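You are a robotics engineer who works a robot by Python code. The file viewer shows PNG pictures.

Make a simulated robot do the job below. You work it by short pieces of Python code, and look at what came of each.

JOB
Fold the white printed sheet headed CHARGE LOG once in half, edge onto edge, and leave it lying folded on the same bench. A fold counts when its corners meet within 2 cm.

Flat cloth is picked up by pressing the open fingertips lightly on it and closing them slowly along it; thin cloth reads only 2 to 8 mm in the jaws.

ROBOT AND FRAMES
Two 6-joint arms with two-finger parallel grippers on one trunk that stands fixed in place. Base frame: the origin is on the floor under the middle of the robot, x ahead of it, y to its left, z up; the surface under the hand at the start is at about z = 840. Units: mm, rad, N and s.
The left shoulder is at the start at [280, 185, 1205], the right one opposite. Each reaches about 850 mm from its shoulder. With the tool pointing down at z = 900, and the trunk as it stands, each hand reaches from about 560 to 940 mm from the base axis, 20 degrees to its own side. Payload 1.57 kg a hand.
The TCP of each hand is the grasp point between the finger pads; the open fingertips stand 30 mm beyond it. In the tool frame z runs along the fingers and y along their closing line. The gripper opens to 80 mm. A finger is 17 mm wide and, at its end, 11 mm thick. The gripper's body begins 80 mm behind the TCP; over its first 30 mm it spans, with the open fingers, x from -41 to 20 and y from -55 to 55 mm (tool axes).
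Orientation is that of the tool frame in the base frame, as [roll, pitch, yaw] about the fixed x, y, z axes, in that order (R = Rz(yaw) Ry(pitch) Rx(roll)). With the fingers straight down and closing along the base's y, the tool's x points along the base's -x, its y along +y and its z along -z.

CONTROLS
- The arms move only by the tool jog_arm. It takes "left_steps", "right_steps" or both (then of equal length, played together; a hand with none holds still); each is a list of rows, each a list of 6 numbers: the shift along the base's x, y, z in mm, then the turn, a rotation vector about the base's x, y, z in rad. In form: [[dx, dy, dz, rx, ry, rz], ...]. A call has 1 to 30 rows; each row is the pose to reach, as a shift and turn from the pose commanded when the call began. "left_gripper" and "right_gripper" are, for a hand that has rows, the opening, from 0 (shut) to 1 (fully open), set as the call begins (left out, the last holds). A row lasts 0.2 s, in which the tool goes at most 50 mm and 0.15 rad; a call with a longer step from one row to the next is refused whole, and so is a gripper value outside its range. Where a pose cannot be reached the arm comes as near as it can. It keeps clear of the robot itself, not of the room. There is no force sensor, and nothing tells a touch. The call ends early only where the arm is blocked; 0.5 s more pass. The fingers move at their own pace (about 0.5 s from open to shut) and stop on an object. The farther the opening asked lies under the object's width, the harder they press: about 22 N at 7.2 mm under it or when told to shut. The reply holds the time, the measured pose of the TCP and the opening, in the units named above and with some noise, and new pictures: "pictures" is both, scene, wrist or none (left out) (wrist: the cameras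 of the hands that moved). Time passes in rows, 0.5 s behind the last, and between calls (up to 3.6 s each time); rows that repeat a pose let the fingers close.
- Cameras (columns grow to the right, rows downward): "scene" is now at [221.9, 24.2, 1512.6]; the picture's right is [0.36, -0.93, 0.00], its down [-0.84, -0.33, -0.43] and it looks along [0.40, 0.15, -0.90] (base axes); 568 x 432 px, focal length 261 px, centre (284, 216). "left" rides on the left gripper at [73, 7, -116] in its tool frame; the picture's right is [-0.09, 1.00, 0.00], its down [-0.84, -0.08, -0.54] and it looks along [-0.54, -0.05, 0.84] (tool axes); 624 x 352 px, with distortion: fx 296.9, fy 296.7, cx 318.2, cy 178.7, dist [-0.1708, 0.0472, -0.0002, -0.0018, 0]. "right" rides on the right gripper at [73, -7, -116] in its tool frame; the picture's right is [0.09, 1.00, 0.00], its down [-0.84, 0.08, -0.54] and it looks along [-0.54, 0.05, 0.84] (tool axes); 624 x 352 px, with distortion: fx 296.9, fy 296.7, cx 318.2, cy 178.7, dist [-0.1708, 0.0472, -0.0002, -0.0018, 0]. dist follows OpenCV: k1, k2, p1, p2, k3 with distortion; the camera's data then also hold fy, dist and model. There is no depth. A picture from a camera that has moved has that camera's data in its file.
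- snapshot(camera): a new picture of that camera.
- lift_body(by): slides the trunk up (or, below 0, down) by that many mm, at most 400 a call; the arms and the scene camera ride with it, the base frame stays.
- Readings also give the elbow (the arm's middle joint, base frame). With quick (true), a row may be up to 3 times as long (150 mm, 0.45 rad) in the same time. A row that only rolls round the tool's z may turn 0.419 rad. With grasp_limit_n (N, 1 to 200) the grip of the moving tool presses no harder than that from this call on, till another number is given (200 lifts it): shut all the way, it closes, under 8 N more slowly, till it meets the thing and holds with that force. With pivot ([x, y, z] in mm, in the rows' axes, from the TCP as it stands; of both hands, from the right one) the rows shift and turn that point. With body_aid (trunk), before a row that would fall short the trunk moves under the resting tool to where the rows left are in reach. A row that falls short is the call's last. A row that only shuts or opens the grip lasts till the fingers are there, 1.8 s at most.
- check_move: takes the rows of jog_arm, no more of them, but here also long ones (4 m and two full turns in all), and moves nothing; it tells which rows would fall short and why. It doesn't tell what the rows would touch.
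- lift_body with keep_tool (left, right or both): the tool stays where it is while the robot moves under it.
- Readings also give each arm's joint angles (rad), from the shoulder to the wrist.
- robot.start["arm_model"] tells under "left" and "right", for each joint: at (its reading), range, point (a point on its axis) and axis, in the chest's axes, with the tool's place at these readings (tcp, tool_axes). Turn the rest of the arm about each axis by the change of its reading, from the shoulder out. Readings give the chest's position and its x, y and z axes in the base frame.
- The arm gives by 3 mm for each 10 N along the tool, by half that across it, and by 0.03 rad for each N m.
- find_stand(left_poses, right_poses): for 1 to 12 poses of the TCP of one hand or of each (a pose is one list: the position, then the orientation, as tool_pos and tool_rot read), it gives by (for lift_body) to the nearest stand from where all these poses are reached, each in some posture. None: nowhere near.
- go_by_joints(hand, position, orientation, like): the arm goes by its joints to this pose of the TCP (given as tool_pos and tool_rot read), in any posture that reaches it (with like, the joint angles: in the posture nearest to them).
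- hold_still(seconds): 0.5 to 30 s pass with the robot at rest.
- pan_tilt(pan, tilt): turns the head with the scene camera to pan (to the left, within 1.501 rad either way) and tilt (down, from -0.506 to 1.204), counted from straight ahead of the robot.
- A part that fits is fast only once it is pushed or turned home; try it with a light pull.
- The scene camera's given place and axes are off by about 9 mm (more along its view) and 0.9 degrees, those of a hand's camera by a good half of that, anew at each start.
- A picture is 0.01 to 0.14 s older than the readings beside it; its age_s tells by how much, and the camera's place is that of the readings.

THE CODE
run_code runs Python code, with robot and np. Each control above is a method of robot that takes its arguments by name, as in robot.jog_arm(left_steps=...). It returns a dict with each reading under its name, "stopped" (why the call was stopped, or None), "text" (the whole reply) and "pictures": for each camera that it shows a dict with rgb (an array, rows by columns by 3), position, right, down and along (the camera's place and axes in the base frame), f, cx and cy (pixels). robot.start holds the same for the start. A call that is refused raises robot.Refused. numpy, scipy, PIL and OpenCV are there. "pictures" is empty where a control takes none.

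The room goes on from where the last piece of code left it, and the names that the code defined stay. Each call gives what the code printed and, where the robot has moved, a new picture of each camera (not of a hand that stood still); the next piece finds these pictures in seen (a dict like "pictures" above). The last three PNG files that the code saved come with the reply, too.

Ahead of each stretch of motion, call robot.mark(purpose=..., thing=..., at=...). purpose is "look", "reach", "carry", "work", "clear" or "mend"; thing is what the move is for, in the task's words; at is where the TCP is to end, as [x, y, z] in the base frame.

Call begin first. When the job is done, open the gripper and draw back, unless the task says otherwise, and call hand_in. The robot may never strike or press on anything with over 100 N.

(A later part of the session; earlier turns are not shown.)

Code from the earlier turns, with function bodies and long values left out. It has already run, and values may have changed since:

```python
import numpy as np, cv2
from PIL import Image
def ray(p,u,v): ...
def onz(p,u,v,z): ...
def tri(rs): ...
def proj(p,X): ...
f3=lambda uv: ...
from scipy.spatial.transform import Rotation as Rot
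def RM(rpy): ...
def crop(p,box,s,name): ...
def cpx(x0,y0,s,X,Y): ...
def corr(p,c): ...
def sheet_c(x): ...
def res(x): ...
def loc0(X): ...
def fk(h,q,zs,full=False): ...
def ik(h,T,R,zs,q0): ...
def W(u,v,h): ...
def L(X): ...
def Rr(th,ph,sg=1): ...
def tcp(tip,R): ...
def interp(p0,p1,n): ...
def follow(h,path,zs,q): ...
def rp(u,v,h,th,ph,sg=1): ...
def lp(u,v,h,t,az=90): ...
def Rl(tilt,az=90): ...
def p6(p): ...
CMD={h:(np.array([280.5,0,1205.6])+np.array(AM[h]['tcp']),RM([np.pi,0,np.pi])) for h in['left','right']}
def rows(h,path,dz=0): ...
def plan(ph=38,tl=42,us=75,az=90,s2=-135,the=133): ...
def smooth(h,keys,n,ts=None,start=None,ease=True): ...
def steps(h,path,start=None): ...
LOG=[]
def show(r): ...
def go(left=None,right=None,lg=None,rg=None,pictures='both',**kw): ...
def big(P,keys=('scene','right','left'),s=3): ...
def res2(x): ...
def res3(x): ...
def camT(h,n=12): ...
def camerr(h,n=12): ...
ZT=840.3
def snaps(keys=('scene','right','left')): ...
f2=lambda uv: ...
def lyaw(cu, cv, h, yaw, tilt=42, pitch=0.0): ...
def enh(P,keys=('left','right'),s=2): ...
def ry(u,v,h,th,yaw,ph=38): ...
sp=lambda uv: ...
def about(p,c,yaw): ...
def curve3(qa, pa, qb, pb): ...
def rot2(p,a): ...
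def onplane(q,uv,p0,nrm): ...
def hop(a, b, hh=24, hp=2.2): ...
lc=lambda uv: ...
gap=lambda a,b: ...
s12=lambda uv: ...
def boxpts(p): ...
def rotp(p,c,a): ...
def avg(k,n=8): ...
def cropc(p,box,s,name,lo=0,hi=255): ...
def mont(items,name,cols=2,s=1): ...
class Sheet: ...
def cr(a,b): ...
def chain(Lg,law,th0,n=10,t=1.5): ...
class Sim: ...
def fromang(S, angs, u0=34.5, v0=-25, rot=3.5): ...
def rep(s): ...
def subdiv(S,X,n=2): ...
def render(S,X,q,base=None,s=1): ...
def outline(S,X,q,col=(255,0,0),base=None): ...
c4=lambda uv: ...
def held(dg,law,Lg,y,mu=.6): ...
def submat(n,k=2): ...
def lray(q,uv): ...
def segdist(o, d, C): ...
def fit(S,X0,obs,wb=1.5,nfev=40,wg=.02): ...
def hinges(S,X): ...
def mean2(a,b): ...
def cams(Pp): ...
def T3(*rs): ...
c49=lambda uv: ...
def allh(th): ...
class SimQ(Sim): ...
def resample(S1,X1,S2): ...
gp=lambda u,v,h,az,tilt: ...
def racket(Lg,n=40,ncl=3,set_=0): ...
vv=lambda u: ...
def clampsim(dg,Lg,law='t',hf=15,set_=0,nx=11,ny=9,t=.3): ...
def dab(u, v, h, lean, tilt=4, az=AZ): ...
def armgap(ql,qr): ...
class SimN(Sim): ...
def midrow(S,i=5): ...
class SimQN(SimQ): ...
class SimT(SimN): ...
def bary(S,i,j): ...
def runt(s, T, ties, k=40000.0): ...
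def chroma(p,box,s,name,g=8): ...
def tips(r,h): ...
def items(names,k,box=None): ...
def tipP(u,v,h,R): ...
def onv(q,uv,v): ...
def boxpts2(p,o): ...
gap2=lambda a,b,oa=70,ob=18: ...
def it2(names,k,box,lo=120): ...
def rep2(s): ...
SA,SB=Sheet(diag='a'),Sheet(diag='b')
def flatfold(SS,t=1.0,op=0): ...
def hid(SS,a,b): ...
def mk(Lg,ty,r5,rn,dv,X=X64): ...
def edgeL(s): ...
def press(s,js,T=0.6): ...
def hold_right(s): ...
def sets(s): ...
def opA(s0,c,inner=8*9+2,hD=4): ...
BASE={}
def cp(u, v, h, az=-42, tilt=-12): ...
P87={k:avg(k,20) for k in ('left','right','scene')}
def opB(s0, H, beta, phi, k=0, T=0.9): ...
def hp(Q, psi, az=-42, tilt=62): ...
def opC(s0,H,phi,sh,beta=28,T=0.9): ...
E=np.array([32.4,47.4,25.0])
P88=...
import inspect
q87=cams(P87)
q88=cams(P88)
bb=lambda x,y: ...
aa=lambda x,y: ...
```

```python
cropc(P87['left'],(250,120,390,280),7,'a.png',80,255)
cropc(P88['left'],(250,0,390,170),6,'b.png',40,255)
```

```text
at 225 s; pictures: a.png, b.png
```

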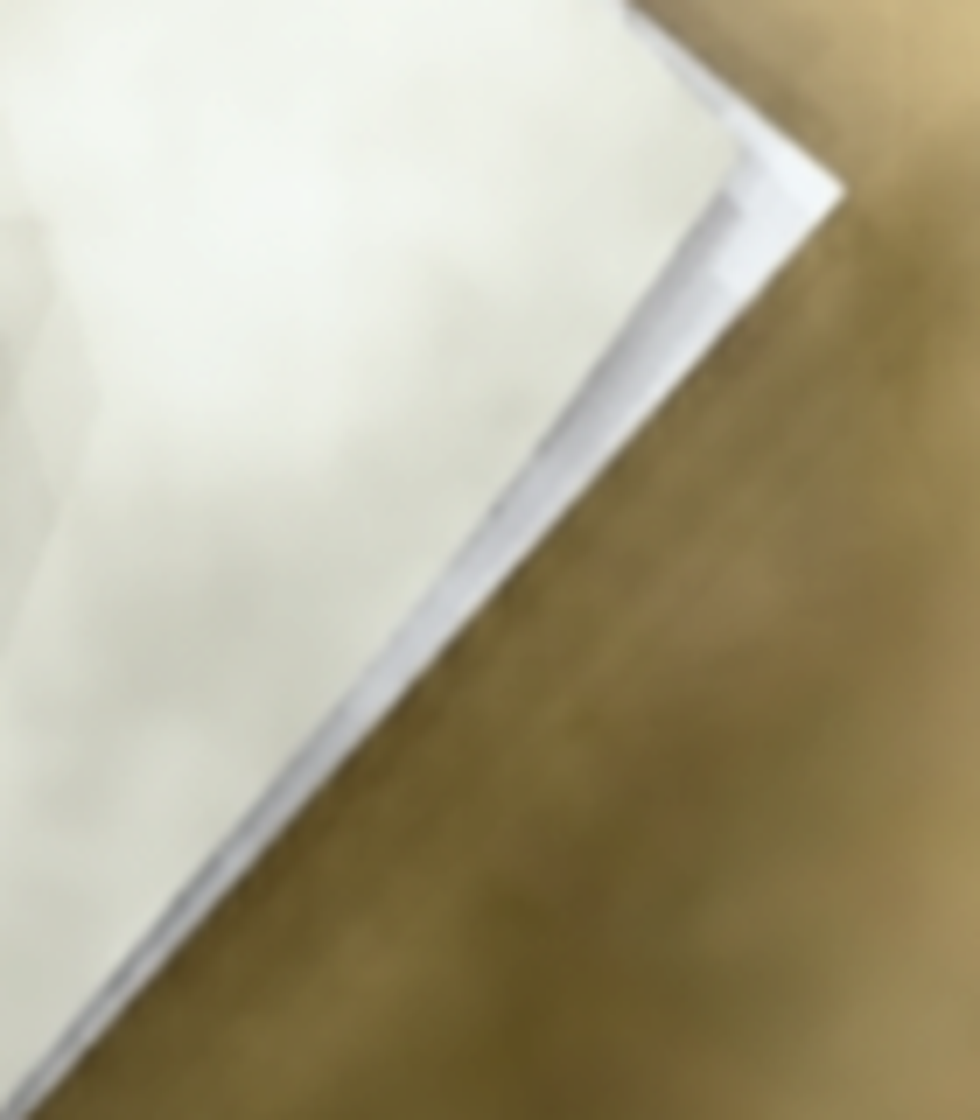

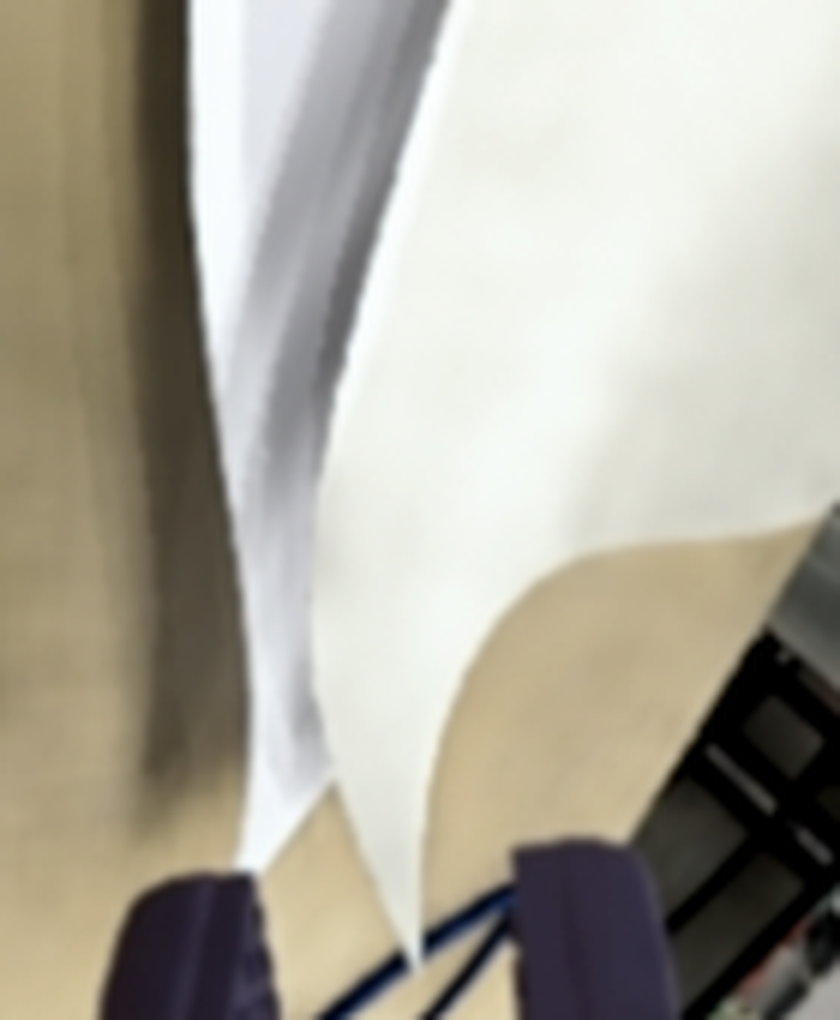

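```python
aa=lambda x,y:(250+(x+.5)/7-.5,120+(y+.5)/7-.5)
bb=lambda x,y:(250+(x+.5)/6-.5,0+(y+.5)/6-.5)
bot87=[aa(*p) for p in [(848,190),(700,360),(560,520),(420,680),(270,850),(130,1005),(30,1118)]]
top87=[aa(*p) for p in [(745,150),(680,245),(600,365),(500,505),(400,630),(300,750),(200,872),(100,990),(5,1105)]]
bot88=[bb(*p) for p in [(228,935),(238,850),(248,740),(246,620),(232,500),(210,370),(192,220),(186,100),(187,0)]]
top88=[bb(*p) for p in [(417,975),(370,870),(335,780),(315,680),(312,560),(320,460),(345,350),(385,210),(420,90),(448,0)]]
BE=curve3(q88[0],bot88,q87[0],bot87);TE=curve3(q88[0],top88,q87[0],top87)
print('bottom');[print(np.round(a,1),round(e,1)) for a,e in BE]
print('top');[print(np.round(a,1),round(e,1)) for a,e in TE]
print(np.round(L(CMD['left'][0]+30*CMD['left'][1][:,2]),1))
```

```text
bottom
[37.  80.4 16.7] 0.0
[37.9 58.3 16.5] 0.0
[38.9 35.5 16.1] 0.0
[40.  17.3 14.6] 0.0
[40.9  3.4 12.2] 0.0
[41.8 -8.6  9.3] 0.1
[ 42.5 -21.    7.2] 0.0
[ 43.  -29.9   6.2] 0.0
[ 43.4 -36.9   6. ] 0.0
top
[26.  77.1 35.2] 0.0
[30.2 56.5 27.5] 0.0
[32.7 42.1 22.2] 0.0
[34.4 27.2 18.6] 0.0
[35.7 10.8 16.6] 0.0
[36.7 -1.7 16.2] 0.0
[ 37.3 -14.1  16.8] 0.0
[ 38.  -27.6  18. ] 0.1
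[ 38.6 -37.4  19. ] 0.0
[ 37.7 -40.6  17.5] 1.7
[46.4 32.5 37.9]
at 225 s; pictures: none, as the robot has not moved
```

```python
print(BASE.keys())
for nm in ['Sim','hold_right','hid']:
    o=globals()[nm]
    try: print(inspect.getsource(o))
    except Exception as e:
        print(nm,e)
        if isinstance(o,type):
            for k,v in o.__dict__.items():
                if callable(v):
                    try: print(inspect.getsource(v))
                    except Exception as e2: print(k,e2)
for k,s in BASE.items():
    print(k,rep2(s))
```

```text
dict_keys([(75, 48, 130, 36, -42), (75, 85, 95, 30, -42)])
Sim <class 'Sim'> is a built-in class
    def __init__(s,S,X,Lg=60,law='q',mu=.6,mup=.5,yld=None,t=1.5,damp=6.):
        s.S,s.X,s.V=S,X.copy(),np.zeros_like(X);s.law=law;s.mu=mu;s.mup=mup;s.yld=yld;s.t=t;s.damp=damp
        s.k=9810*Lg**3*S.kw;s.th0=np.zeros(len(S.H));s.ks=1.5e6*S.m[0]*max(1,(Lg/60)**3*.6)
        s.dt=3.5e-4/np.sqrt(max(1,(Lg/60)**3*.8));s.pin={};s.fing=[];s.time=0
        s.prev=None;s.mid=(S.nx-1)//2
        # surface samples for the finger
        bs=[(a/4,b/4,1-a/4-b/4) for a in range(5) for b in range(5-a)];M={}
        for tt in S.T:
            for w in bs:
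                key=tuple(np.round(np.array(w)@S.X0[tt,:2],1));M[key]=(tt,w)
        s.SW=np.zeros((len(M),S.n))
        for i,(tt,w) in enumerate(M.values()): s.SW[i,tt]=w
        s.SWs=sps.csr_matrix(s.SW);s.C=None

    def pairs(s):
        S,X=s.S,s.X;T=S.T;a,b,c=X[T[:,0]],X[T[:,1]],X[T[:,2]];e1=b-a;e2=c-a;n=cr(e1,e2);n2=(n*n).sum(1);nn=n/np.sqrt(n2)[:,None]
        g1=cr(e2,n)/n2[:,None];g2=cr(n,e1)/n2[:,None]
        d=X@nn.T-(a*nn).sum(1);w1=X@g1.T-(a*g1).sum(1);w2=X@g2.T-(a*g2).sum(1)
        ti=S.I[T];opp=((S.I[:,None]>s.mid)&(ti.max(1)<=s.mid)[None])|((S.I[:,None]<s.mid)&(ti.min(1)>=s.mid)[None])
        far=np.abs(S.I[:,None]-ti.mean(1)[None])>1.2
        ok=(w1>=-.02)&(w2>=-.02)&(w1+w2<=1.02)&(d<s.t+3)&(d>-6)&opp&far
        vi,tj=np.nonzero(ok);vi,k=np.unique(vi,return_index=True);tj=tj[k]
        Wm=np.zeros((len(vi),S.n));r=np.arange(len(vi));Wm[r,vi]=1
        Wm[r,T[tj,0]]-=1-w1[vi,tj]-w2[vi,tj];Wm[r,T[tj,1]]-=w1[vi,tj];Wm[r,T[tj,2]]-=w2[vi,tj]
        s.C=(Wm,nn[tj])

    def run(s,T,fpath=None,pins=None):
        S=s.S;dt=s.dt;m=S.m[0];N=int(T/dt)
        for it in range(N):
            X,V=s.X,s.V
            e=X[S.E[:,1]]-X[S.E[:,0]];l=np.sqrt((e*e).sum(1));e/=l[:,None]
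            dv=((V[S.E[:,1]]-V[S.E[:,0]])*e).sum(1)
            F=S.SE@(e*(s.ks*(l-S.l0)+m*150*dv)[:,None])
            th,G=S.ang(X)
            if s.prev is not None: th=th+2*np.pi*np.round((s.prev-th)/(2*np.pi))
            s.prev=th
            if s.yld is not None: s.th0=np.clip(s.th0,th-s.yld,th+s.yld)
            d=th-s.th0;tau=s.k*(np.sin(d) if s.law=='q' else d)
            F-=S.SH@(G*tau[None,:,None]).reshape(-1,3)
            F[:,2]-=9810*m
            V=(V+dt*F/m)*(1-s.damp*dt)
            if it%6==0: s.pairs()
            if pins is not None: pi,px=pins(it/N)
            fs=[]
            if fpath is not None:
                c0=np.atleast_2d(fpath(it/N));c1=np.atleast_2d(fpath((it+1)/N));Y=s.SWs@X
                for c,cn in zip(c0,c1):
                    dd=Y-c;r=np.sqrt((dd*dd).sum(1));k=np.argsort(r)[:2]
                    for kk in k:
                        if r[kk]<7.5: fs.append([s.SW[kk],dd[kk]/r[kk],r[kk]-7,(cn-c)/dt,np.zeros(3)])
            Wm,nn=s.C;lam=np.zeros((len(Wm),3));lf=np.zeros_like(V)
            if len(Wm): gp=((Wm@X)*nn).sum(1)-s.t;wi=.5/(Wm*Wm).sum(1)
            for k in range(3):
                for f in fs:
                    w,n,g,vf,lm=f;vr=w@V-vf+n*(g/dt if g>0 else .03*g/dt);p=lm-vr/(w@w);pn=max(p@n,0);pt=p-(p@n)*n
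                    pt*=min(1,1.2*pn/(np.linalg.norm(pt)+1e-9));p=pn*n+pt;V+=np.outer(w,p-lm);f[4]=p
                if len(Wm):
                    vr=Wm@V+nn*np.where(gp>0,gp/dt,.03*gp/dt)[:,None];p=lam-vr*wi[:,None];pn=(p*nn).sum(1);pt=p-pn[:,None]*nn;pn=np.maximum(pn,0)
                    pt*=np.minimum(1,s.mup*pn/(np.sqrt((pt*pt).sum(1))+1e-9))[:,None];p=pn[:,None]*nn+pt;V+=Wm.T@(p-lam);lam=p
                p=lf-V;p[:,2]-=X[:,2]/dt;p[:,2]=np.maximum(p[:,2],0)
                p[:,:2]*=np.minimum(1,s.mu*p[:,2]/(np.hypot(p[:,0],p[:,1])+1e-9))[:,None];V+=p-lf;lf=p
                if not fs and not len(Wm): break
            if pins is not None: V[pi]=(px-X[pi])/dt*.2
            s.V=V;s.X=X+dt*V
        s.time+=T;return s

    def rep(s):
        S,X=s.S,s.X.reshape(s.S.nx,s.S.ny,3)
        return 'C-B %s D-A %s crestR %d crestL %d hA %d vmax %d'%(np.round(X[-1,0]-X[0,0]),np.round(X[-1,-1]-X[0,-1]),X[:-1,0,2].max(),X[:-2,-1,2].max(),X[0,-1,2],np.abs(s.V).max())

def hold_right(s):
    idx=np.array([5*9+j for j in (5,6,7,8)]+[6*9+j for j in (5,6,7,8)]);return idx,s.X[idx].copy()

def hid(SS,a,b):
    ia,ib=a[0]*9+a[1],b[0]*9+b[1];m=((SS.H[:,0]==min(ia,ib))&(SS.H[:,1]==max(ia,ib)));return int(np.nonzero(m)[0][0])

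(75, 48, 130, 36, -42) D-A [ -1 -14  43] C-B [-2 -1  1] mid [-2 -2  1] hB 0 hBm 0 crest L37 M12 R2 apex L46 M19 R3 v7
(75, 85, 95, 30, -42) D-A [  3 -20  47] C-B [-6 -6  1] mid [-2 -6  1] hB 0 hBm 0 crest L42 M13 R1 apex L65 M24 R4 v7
at 225 s; pictures: none, as the robot has not moved
```

```python
R132=CMD['left'][1]
Lv=lambda d:L(W(0,0,0)+d)
zl=Lv(R132[:,2]);nf=Lv(R132[:,1]);nf*=np.sign(nf[2]);wl=Lv(R132[:,0]);wl*=np.sign(wl[2])
print(zl,nf,wl,E)
Fm=np.c_[wl,nf,zl]
for nm,C_ in (('top',TE),('bot',BE)):
    print(nm);[print(np.round((a-E)@Fm,1)) for a,e in C_[:5]]
r=LOG[-1];print(r.keys())
print({k:r[k] for k in r if 'tool' in k or 'open' in k})
```

```text
[-0.66  0.59 -0.47] [-0.71 -0.26  0.66] [0.26 0.76 0.59] [32.4 47.4 25. ]
top
[27.   3.4 16.9]
[7.8 0.8 5.7]
[-5.6 -0.7 -2. ]
[-18.7  -0.3 -10.2]
[-32.    1.8 -19.8]
bot
[ 21.4 -17.4  20.4]
[  4.7 -12.3   6.9]
[-12.6  -7.3  -7.1]
[-27.1  -4.3 -17.9]
[-38.9  -2.8 -25.6]
dict_keys(['stopped', 'text', 'time', 'left_tool_pos', 'left_tool_rot', 'left_opening', 'left_joint angles', 'left_elbow', 'right_tool_pos', 'right_tool_rot', 'right_opening', 'right_joint angles', 'right_elbow', "left joints allow a turn about the tool's z of", 'trunk travel left (down, up)', 'chest position', 'chest axes', 'head pan, tilt', 'pictures'])
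{'left_tool_pos': [582.1, 201.7, 890.9], 'left_tool_rot': [2.194, 0.632, -1.154], 'left_opening': 19.7, 'right_tool_pos': [544.5, 21.9, 872.0], 'right_tool_rot': [3.14, -0.151, -2.391], 'right_opening': 52.0, "left joints allow a turn about the tool's z of": [5.236, -0.698]}
at 225 s; pictures: none, as the robot has not moved
```

```python
Ew=lambda w,n,z:np.array(E)+Fm@np.array([w,n,z],float)
p1=hp(Ew(13,7,1),132)
print('gap',gap2(p1,CMD['right'],20,52))
robot.mark(purpose='mend',thing="the sheet's bent left corner",at=[float(x) for x in p1[0]])
r=go(left=smooth('left',[hp(Ew(9,6.5,-10),132),p1],4),pictures=None)
P89={k:avg(k,4) for k in('left','right','scene')}
enh(P89,keys=('left',));cropc(P89['left'],(250,90,390,220),7,'b.png',40,255)
```

```text
gap 89.07061823051521
t 226.2 stopped None chest [279.6, -0.7, 1272.9]
left tip [31.11 57.05 35.67] err [ 0.91  1.06 -1.09] rot err mrad [-2.25 -0.21  1.69] open 19.7 q [0.063, 1.532, 0.0, 1.215, -0.033, 1.477, 2.288]
right tip [-90.77 -90.14   2.04] err [ 0.05 -0.2   1.77] rot err mrad [ 1.56 -6.08 -3.18] open 52.0 q [-0.672, 1.131, 0.0, 1.932, -0.049, 0.23, -0.031]
at 226 s; pictures: scene, left, left.png, b.png
```

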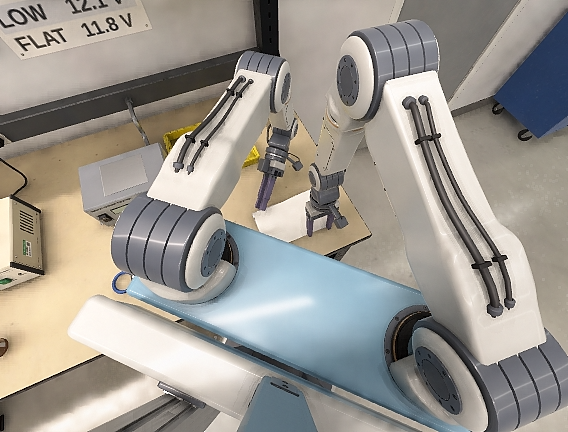

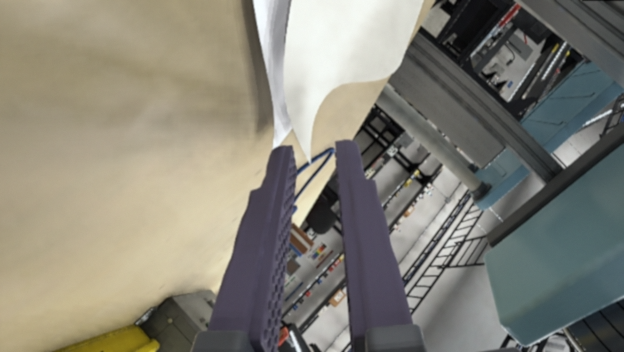

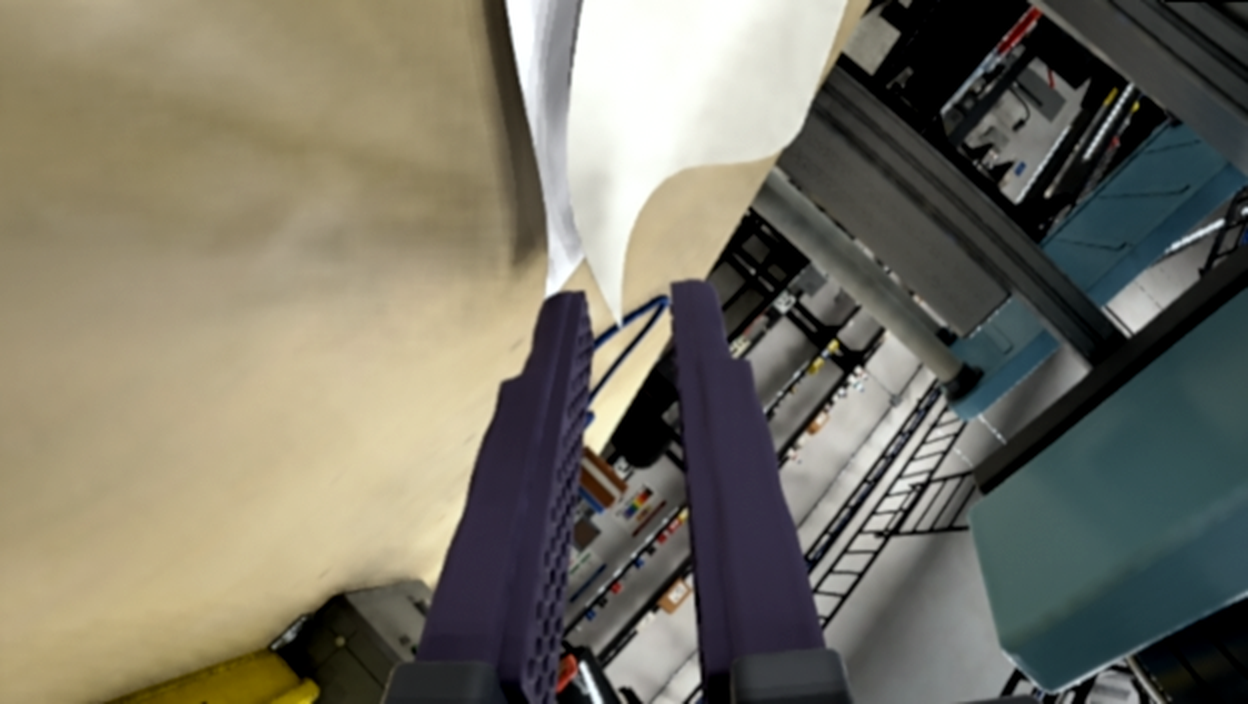

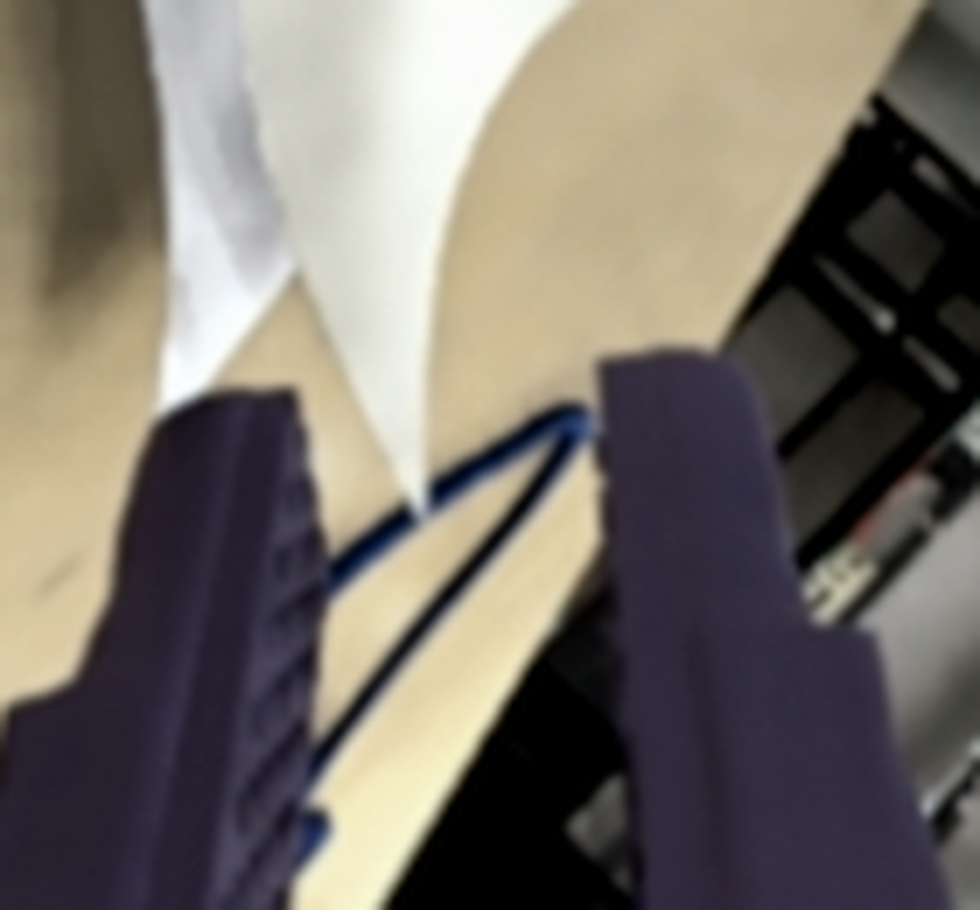

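```python
q89=cams(P89)
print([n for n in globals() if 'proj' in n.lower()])
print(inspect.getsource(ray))
```

```text
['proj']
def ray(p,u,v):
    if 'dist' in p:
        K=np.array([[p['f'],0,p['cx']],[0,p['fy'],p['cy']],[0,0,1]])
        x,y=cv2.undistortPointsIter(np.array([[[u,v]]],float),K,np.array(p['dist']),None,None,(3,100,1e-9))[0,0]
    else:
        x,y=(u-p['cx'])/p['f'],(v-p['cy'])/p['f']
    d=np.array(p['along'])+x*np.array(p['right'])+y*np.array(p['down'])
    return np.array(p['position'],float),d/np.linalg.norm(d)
at 226 s; pictures: none, as the robot has not moved
```

```python
from PIL import ImageDraw
box=(255,90,365,190);s_=9
cropc(P89['left'],box,s_,'b.png',40,255);im=Image.open('b.png');dr=ImageDraw.Draw(im)
def pj(Xl):
    p=np.ravel(proj(q89[0],W(*Xl)));return ((p[0]+.5-box[0])*s_,(p[1]+.5-box[1])*s_)
for C_,col in((TE,'red'),(BE,'blue')):
    for a,e in C_[:5]:
        x,y=pj(a);dr.ellipse((x-4,y-4,x+4,y+4),fill=col);dr.text((x+6,y-5),'%d'%((a-E)@wl),fill=col)
r=LOG[-1];Rm=Rot.from_euler('xyz',r['left_tool_rot']).as_matrix();tip=L(np.array(r['left_tool_pos'])+30*Rm[:,2]);print((tip-E)@Fm)
for dz,col in((0,'lime'),(10,'orange')):
    for sg in(-1,1):
        pts=[pj(tip+Fm@np.array([w,sg*n,dz])) for w,n in((-8.5,10),(8.5,10),(8.5,21),(-8.5,21),(-8.5,10))];dr.line(pts,fill=col,width=2)
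im.save('b.png')
print('D',T3((q87[0],(300+512.5/9-.5,100+368.5/9-.5)),(q89[0],(250+422/7-.5,90+525/7-.5))))
```

```text
[13.32  5.37  1.54]
D (array([26.2, 79.8, 34.8]), [0.5, 0.5])
at 226 s; pictures: b.png
```

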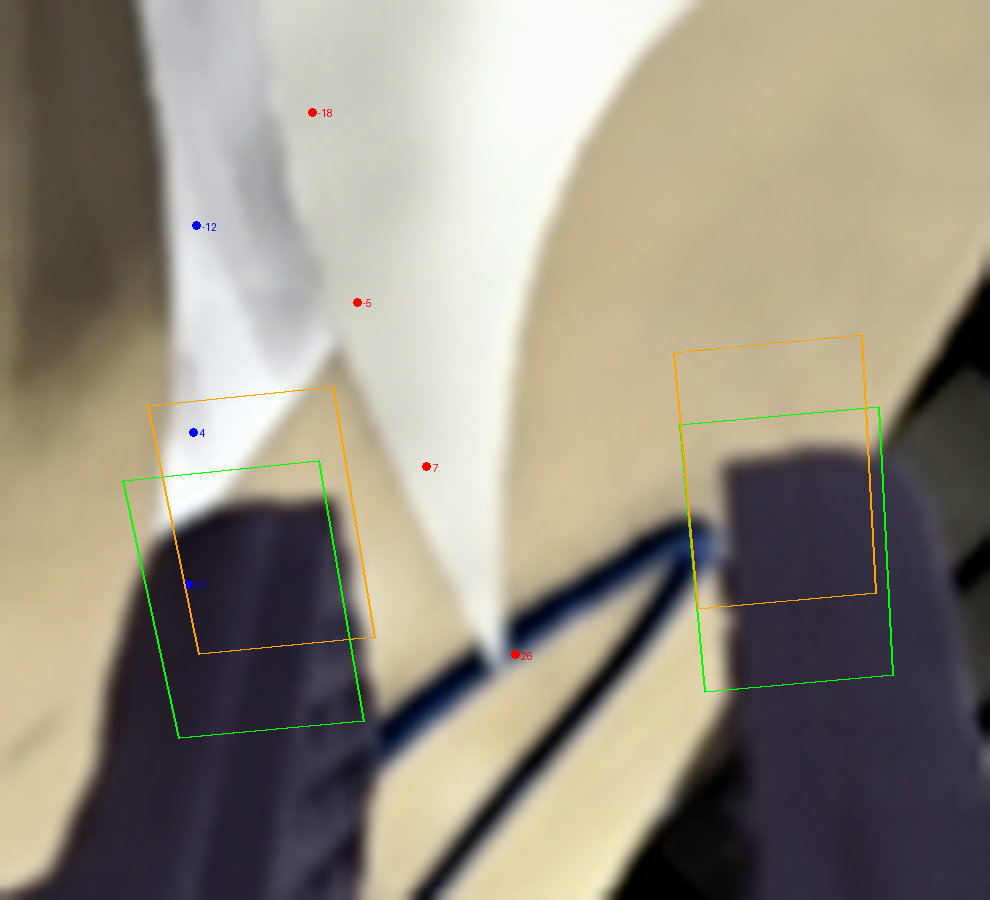

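```python
keys=[hp(Ew(13,7.8,7),132),hp(Ew(10,7.2,13),132),hp(Ew(1,6.5,14.5),132)]
robot.mark(purpose='mend',thing="the sheet's bent left corner",at=[float(x) for x in keys[-1][0]])
r=go(left=smooth('left',keys,7),pictures=None)
P90={k:avg(k,4) for k in('left','right','scene')}
enh(P90);cropc(P90['left'],(240,70,390,220),7,'b.png',40,255)
```

```text
t 228.1 stopped None chest [279.6, -0.7, 1272.9]
left tip [18.52 54.9  21.48] err [-0.01 -0.07 -1.53] rot err mrad [-1.31 -0.54  1.69] open 19.8 q [0.042, 1.566, 0.0, 1.211, -0.016, 1.447, 2.297]
right tip [-90.7  -90.06   2.04] err [ 0.12 -0.13  1.77] rot err mrad [ 1.56 -6.08 -3.18] open 52.0 q [-0.672, 1.131, 0.0, 1.932, -0.049, 0.23, -0.031]
at 228 s; pictures: scene, left, left.png, right.png, b.png
```

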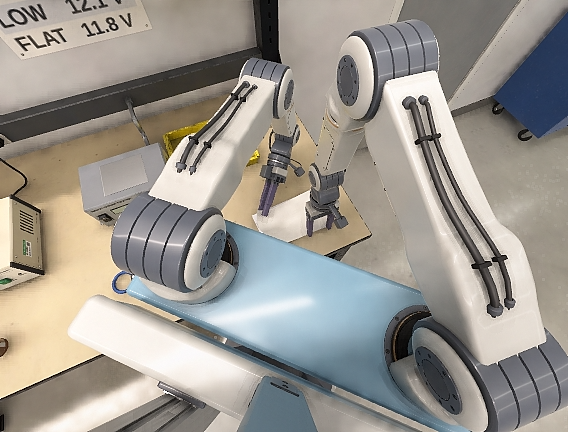

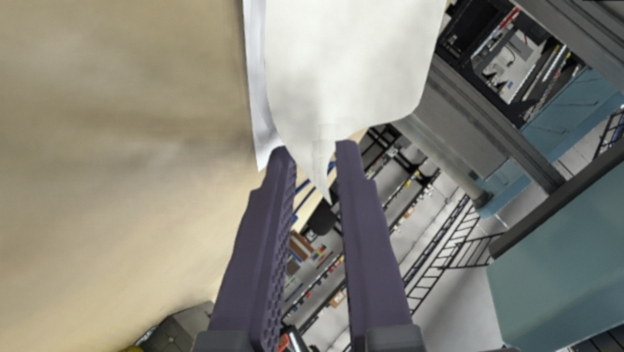

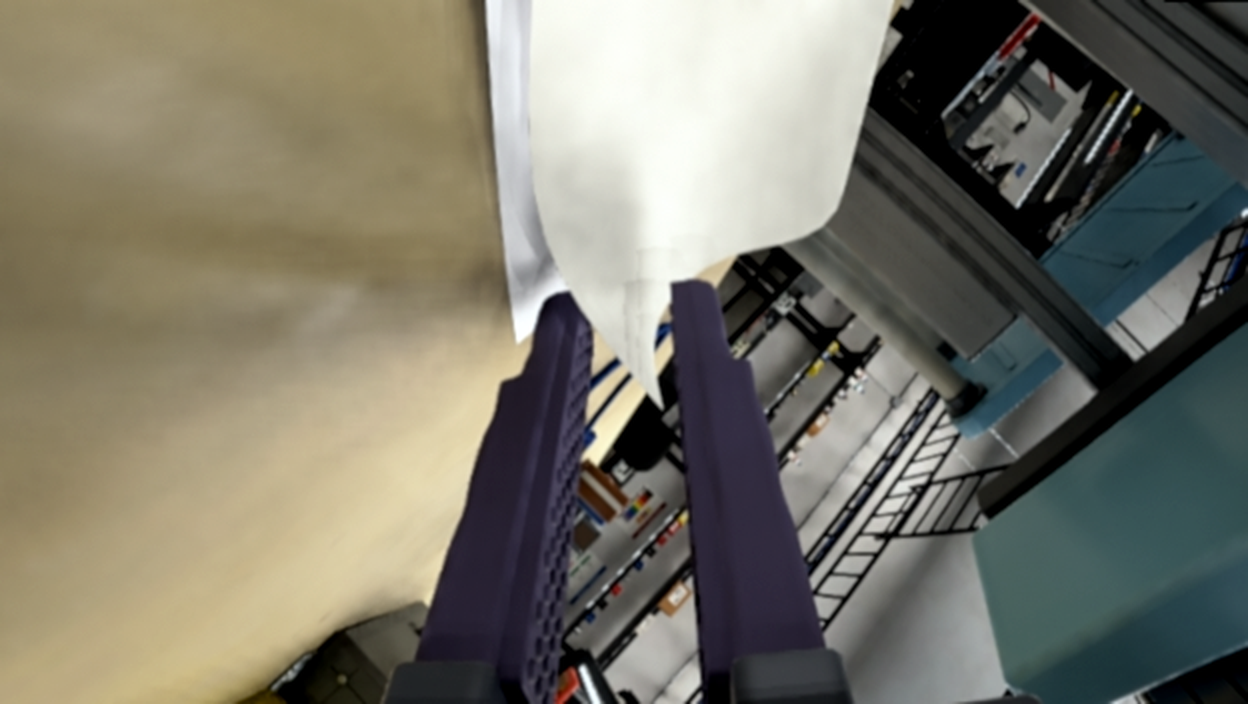

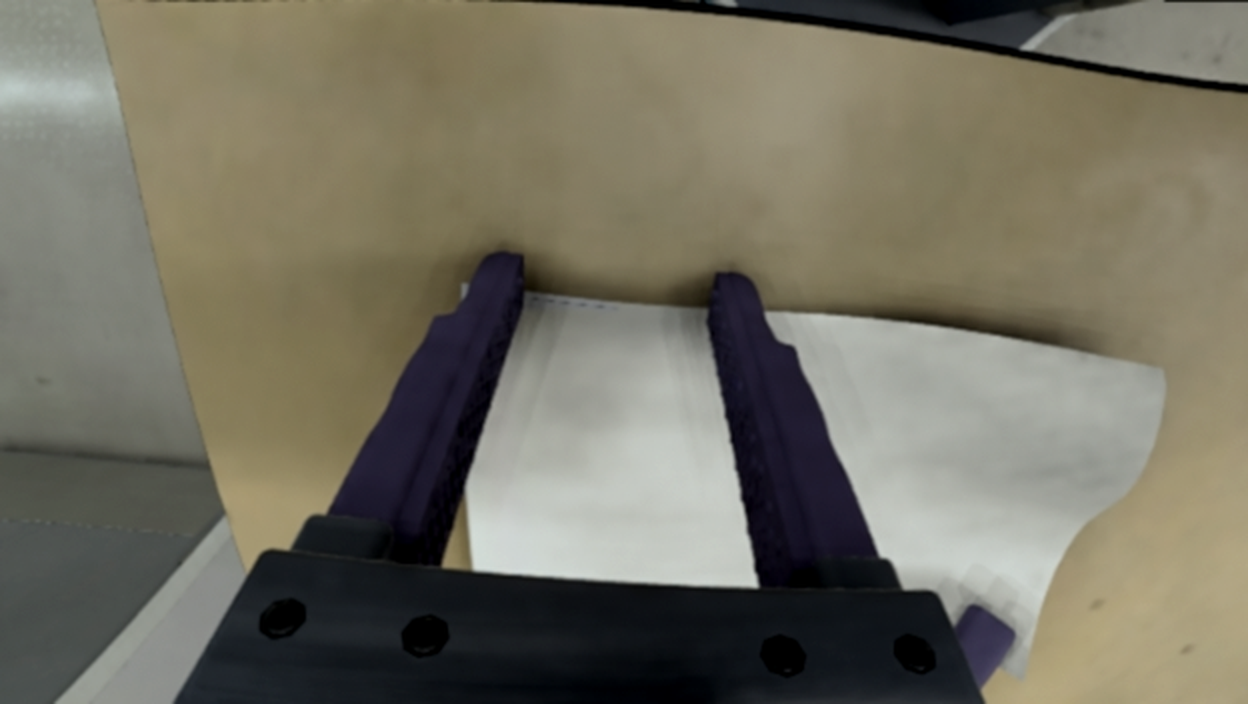

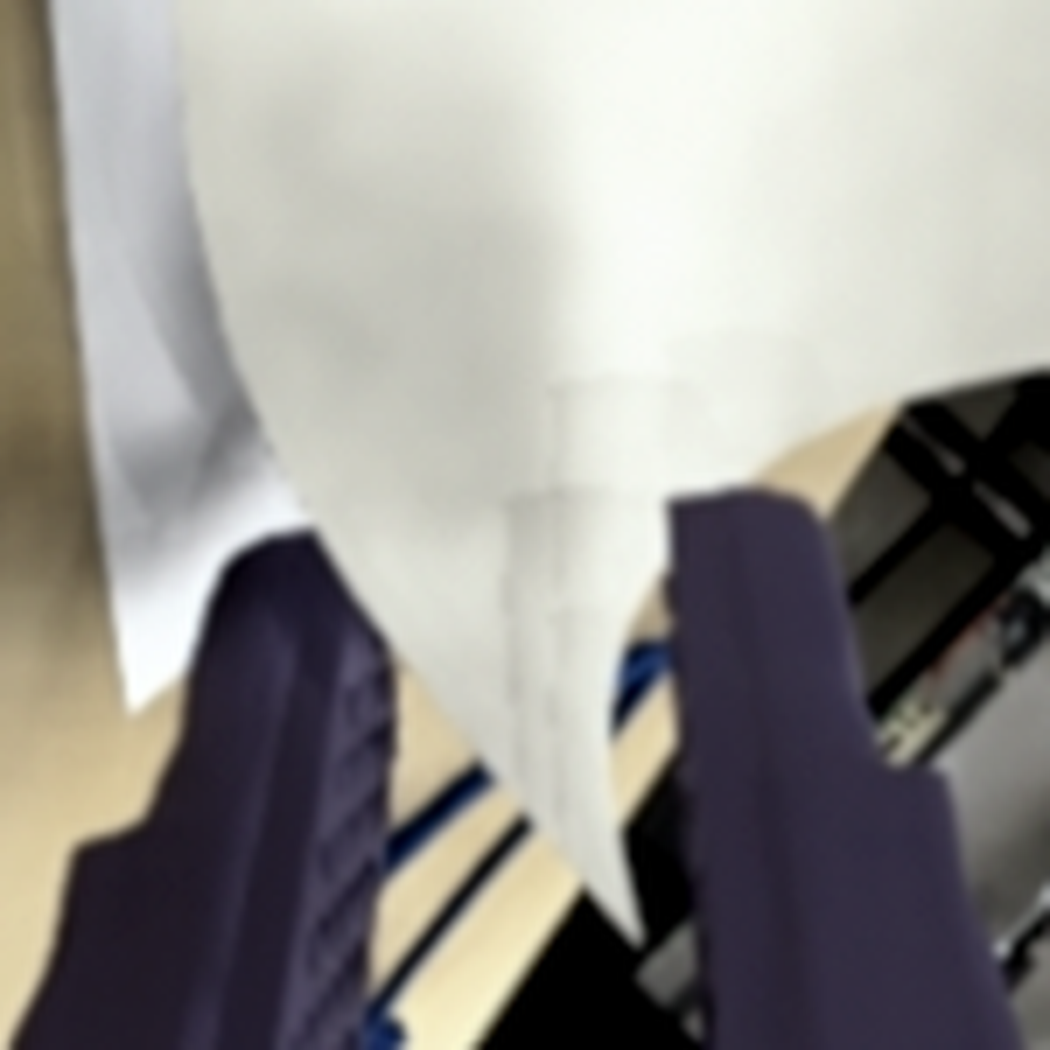

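```python
q90=cams(P90)
bb=lambda x,y:(240+(x+.5)/7-.5,70+(y+.5)/7-.5)
cropc(P90['right'],(440,240,600,352),7,'a.png',40,230);cropc(P90['scene'],(230,170,350,260),8,'c.png',40,255)
Dn,e=T3((q90[0],bb(645,950)),(q90[1],f2((1026,678))));print('D',Dn,e)
r=LOG[-1];Rm=Rot.from_euler('xyz',r['left_tool_rot']).as_matrix();tip=L(np.array(r['left_tool_pos'])+30*Rm[:,2]);print('D rel tip',np.round((Dn-tip)@Fm,1))
for h in(0,3,6,10): print(h,np.round(L(onz(q90[0],*bb(130,715),ZT+h)),1))
```

```text
D [25.4 63.9 45.6] [0.5, 0.5]
D rel tip [ 22.9   8.6 -10.5]
0 [34.5 88.1  0. ]
3 [37.1 77.8  3. ]
6 [39.8 67.5  6. ]
10 [43.3 53.7 10. ]
at 228 s; pictures: a.png, c.png
```

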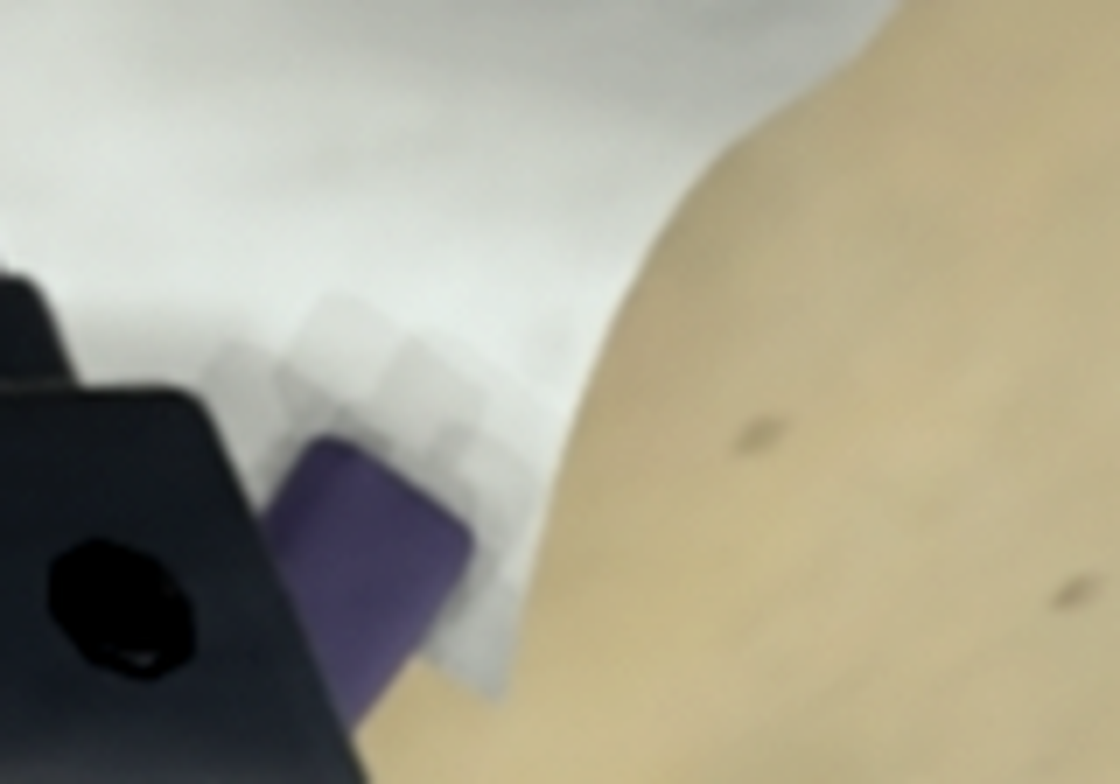

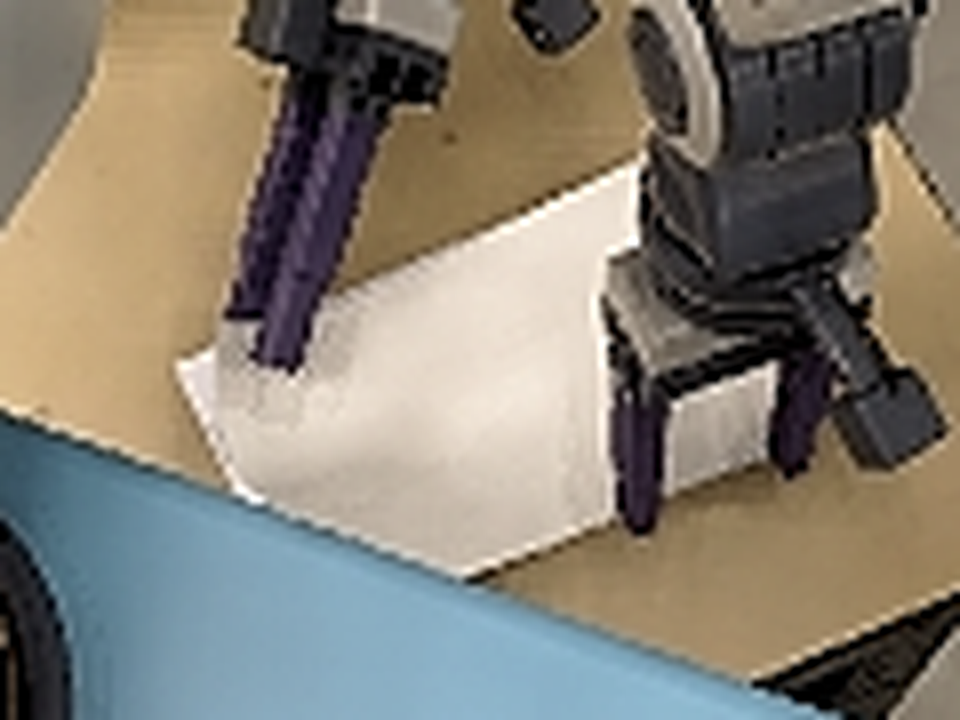

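```python
aa=lambda x,y:(440+(x+.5)/7-.5,240+(y+.5)/7-.5)
lL=[bb(*p) for p in [(645,950),(620,830),(612,740),(625,640),(750,480),(900,402),(1050,368)]]+[f2(p) for p in [(820,230),(840,200),(855,150),(875,75),(893,0)]]
lR=[aa(*p) for p in [(500,700),(525,600),(545,520),(575,410),(620,300),(680,200),(730,145),(850,65),(900,0)]]+[f2(p) for p in [(1150,455),(1158,430),(1165,385),(1163,368)]]
LE=curve3(q90[0],lL,q90[1],lR)
for a,e in LE: print(np.round(a,1),round(e,1),np.round((a-tip)@Fm,1))
print('tip',tip)
for k,s in BASE.items():
    X=s.X.reshape(11,9,3);print(k);print(np.round(X[5:,0]).astype(int).tolist());print(np.round(X[-1,:5]).astype(int).tolist());print(np.round(X[0,:5]).astype(int).tolist())
```

```text
[25.9 62.5 45.7] 0.4 [ 22.1   8.6 -11.7]
[19.  66.9 38.1] 0.0 [19.1  7.4 -1. ]
[12.6 70.3 32.3] 0.0 [16.5  7.2  7.9]
[ 3.9 73.3 26.6] 0.0 [13.2  8.8 18.1]
[-17.   75.7  23.3] 0.0 [ 7.6 20.8 34.7]
[-36.3  78.9  26.9] 0.0 [ 7.1 36.  47.6]
[-39.9  65.   35.7] 0.0 [ 0.7 48.  37.6]
[-56.7  66.3  41.3] 0.0 [ 0.6 63.1 46.8]
[-74.4  68.   38.8] 0.0 [-4.3 73.6 60.6]
[-92.1  64.4  32.1] 2.1 [-15.7  82.6  73.2]
[-97.4  48.6  30.5] 13.7 [-30.   89.6  68.1]
[-100.7   33.2   29.5] 24.0 [-43.2  95.3  61.6]
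tip [18.52 54.9  21.48]
(75, 48, 130, 36, -42)
[[-114, 72, 11], [-88, 74, 22], [-61, 77, 24], [-34, 76, 31], [-6, 76, 37], [21, 76, 43]]
[[21, 76, 43], [24, 53, 29], [27, 30, 15], [30, 8, 1], [34, -19, 1]]
[[22, 90, 0], [25, 63, 0], [29, 36, 0], [32, 9, 0], [36, -18, 0]]
(75, 85, 95, 30, -42)
[[-112, 71, 19], [-87, 72, 31], [-59, 74, 32], [-32, 72, 38], [-4, 72, 42], [23, 71, 47]]
[[23, 71, 47], [25, 49, 32], [27, 27, 17], [29, 5, 1], [33, -22, 1]]
[[20, 91, 0], [24, 64, 0], [27, 38, 0], [31, 11, 0], [35, -16, 0]]
at 228 s; pictures: none, as the robot has not moved
```

```python
l88=[f2(p) for p in [(639,324),(641,280),(647,245),(660,212),(678,193),(700,184),(735,180),(765,175),(790,163),(802,140),(815,100),(835,45)]]
r88=[f2(p) for p in [(1038,656),(1039,600),(1043,540),(1052,505),(1065,487),(1100,468),(1125,438),(1140,400),(1146,370),(1143,353)]]
for a,e in curve3(q88[0],l88,q88[1],r88): print(np.round(a,1),round(e,1))
print('fold left end',T3((q87[0],f2((422,34))),(q88[1],f2((1143,353)))))
cropc(P87['left'],(195,5,385,160),6,'a.png',80,255)
import os;print(os.cpu_count())
print([k for k in vars(SA)])
```

```text
[26.2 75.9 35.3] 0.0
[13.1 77.1 24.2] 0.0
[ 0.9 77.8 15.8] 0.0
[-12.9  77.5   9.5] 0.0
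[-23.5  75.9   8.6] 0.0
[-30.9  72.6  12.3] 0.0
[-33.2  60.5  22.9] 0.0
[-37.3  52.9  30.3] 0.0
[-45.4  48.9  33.8] 0.0
[-81.8  71.4  25.1] 0.0
[-93.1  64.3  21.3] 4.2
[-97.9  48.8  22.4] 13.6
fold left end (array([-90.2,  75.9,  17.4]), [1.2, 1.2])
2
['nx', 'ny', 'I', 'J', 'X0', 'dx', 'dy', 'T', 'E', 'H', 'l0', 'kw', 'n', 'm', 'SE', 'SH']
at 228 s; pictures: a.png
```

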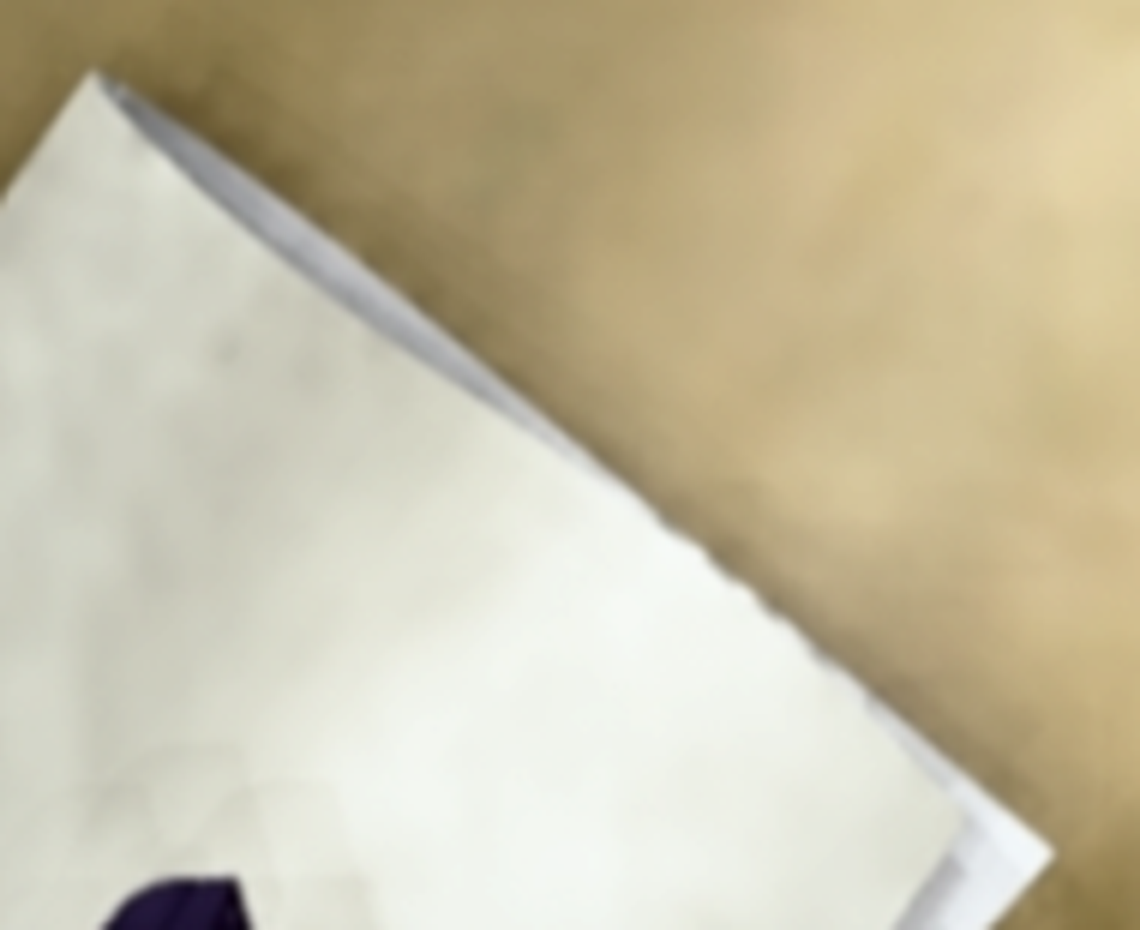

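```python
import time,copy,scipy.sparse as sps
print(SA.T[:4],SA.X0[:3],SA.X0[-1],SA.dx,SA.dy)
def dense(S,sel,n=8):
    bs=[(a/n,b/n,1-a/n-b/n) for a in range(n+1) for b in range(n+1-a)];M={}
    for tt in S.T:
        if not sel(S.I[tt],S.J[tt]): continue
        for w in bs: M[tuple(np.round(np.array(w)@S.X0[tt,:2],1))]=(tt,w)
    A=np.zeros((len(M),S.n))
    for i,(tt,w) in enumerate(M.values()): A[i,tt]=w
    return A
SWt=dense(SA,lambda I,J:I.min()>=7 and J.max()<=3,9);SWb=dense(SA,lambda I,J:I.max()<=2 and J.max()<=3,5)
SWD=np.vstack([SWt,SWb]);SWDs=sps.csr_matrix(SWD);lay=np.r_[np.zeros(len(SWt),int),np.ones(len(SWb),int)];print(SWD.shape)
def run2(s,T,hand,pins=None,muf=1.0,log=None):
    # hand(a)->(tip local, F=[w,n,z] columns, opening)
    S=s.S;dt=s.dt;m=S.m[0];N=int(T/dt);hs=np.array([8.5,5.5,30.]);rr=1.5
    K=max(2,int(T/0.004));HP=[hand(a) for a in np.linspace(0,1,K+1)]
    HT=np.array([h[0] for h in HP]);HF=np.array([h[1] for h in HP]);HO=np.array([h[2] for h in HP])
    def hh(a):
        x=min(a*K,K-1e-9);i=int(x);f=x-i
        return HT[i]*(1-f)+HT[i+1]*f,HF[i]*(1-f)+HF[i+1]*f,HO[i]*(1-f)+HO[i+1]*f
    for it in range(N):
        X,V=s.X,s.V
        e=X[S.E[:,1]]-X[S.E[:,0]];l=np.sqrt((e*e).sum(1));e/=l[:,None]
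        dv=((V[S.E[:,1]]-V[S.E[:,0]])*e).sum(1)
        F=S.SE@(e*(s.ks*(l-S.l0)+m*150*dv)[:,None])
        th,G=S.ang(X)
        if s.prev is not None: th=th+2*np.pi*np.round((s.prev-th)/(2*np.pi))
        s.prev=th
        s.th0=np.clip(s.th0,th-s.yld,th+s.yld)
        F-=S.SH@(G*(s.k*(th-s.th0))[None,:,None]).reshape(-1,3)
        F[:,2]-=9810*m
        V=(V+dt*F/m)*(1-s.damp*dt)
        if it%8==0: s.pairs()
        if pins is not None: pi,px=pins
        t0,F0,o0=hh(it/N);t1,F1,o1=hh((it+1)/N);Y=(SWDs@X-t0)@F0;fs=[]
        near=np.nonzero((np.abs(Y[:,0])<10.5)&(Y[:,2]<2)&(np.abs(Y[:,1])<o0/2+13))[0]
        if len(near):
            Yn=Y[near]
            for sg in(-1,1):
                c=np.array([0,sg*(o0/2+5.5),-30]);p=Yn-c;q=np.abs(p)-(hs-rr);qp=np.maximum(q,0);nq=np.sqrt((qp*qp).sum(1));sd=nq+np.minimum(q.max(1),0)-rr-.6
                ks=np.nonzero(sd<.4)[0]
                if not len(ks): continue
                key=(p[ks,0]>0)*1+2*(Yn[ks,2]>-7)+4*lay[near[ks]]
                for kk in set(key):
                    c_=ks[key==kk];k=c_[np.argmin(sd[c_])]
                    n=qp[k]/nq[k]*np.sign(p[k]) if nq[k]>1e-6 else np.eye(3)[np.argmax(q[k])]*np.sign(p[k])
                    vf=((t1+F1@(Yn[k]+[0,sg*(o1-o0)/2,0]))-(t0+F0@Yn[k]))/dt
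                    w=SWD[near[k]];ix=np.nonzero(w)[0];fs.append([ix,w[ix],F0@n,sd[k],vf,np.zeros(3)])
        Wm,nn=s.C;lam=np.zeros((len(Wm),3));lf=np.zeros_like(V)
        if len(Wm): gp_=((Wm@X)*nn).sum(1)-s.t;wi=.5/(Wm*Wm).sum(1)
        for k in range(3):
            for f in fs:
                ix,w,n,g,vf,lm=f;vr=w@V[ix]-vf+n*(g/dt if g>0 else .05*g/dt);p=lm-vr/(w@w);pn=p@n;pt=p-pn*n;pn=max(pn,0)
                pt*=min(1,muf*pn/(np.sqrt(pt@pt)+1e-9));p=pn*n+pt;V[ix]+=w[:,None]*(p-lm);f[5]=p
            if len(Wm):
                vr=Wm@V+nn*np.where(gp_>0,gp_/dt,.03*gp_/dt)[:,None];p=lam-vr*wi[:,None];pn=(p*nn).sum(1);pt=p-pn[:,None]*nn;pn=np.maximum(pn,0)
                pt*=np.minimum(1,s.mup*pn/(np.sqrt((pt*pt).sum(1))+1e-9))[:,None];p=pn[:,None]*nn+pt;V+=Wm.T@(p-lam);lam=p
            p=lf-V;p[:,2]-=X[:,2]/dt;p[:,2]=np.maximum(p[:,2],0)
            p[:,:2]*=np.minimum(1,s.mu*p[:,2]/(np.hypot(p[:,0],p[:,1])+1e-9))[:,None];V+=p-lf;lf=p
        if pins is not None: V[pi]=(px-X[pi])/dt*.2
        s.V=V;s.X=X+dt*V
    return s
def align(s):
    s=copy.deepcopy(s);X=s.X.reshape(11,9,3);d=X[0,0,:2]-X[0,8,:2];a=np.radians(92.7)-np.arctan2(d[1],d[0]);c,n=np.cos(a),np.sin(a);M=np.array([[c,-n],[n,c]])
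    o=X[0,0,:2].copy();s.X[:,:2]=(s.X[:,:2]-o)@M.T+[38,81];s.V*=0;return s
def edges(s):
    X=np.round(s.X.reshape(11,9,3)).astype(int)
    print(' topL',X[5:,0].tolist());print(' topF',X[-1,:5].tolist());print(' botL',X[:5,0].tolist());print(' botF',X[0,:5].tolist())
b0=align(list(BASE.values())[0]);t=time.time();b0.run(0.2,pins=lambda a,p=hold_right(b0):p);print(time.time()-t,b0.dt);edges(b0)
```

```text
[[ 0  9 10]
 [ 0 10  1]
 [ 1 10 11]
 [ 1 11  2]] [[ 0.    0.    0.  ]
 [ 0.   26.99  0.  ]
 [ 0.   53.98  0.  ]] [279.4 215.9   0. ] 27.939999999999998 26.9875
(960, 99)
0.4914836883544922 0.00028
 topL [[-99, 74, 11], [-73, 74, 22], [-45, 75, 24], [-19, 72, 31], [9, 70, 37], [36, 67, 43]]
 topF [[36, 67, 43], [37, 45, 29], [38, 22, 15], [40, -1, 1], [41, -28, 1]]
 botL [[38, 81, 0], [10, 80, 2], [-18, 78, 3], [-46, 77, 2], [-73, 76, 0]]
 botF [[38, 81, 0], [39, 54, 0], [41, 27, 0], [42, 0, 0], [43, -27, 0]]
at 228 s; pictures: none, as the robot has not moved
```

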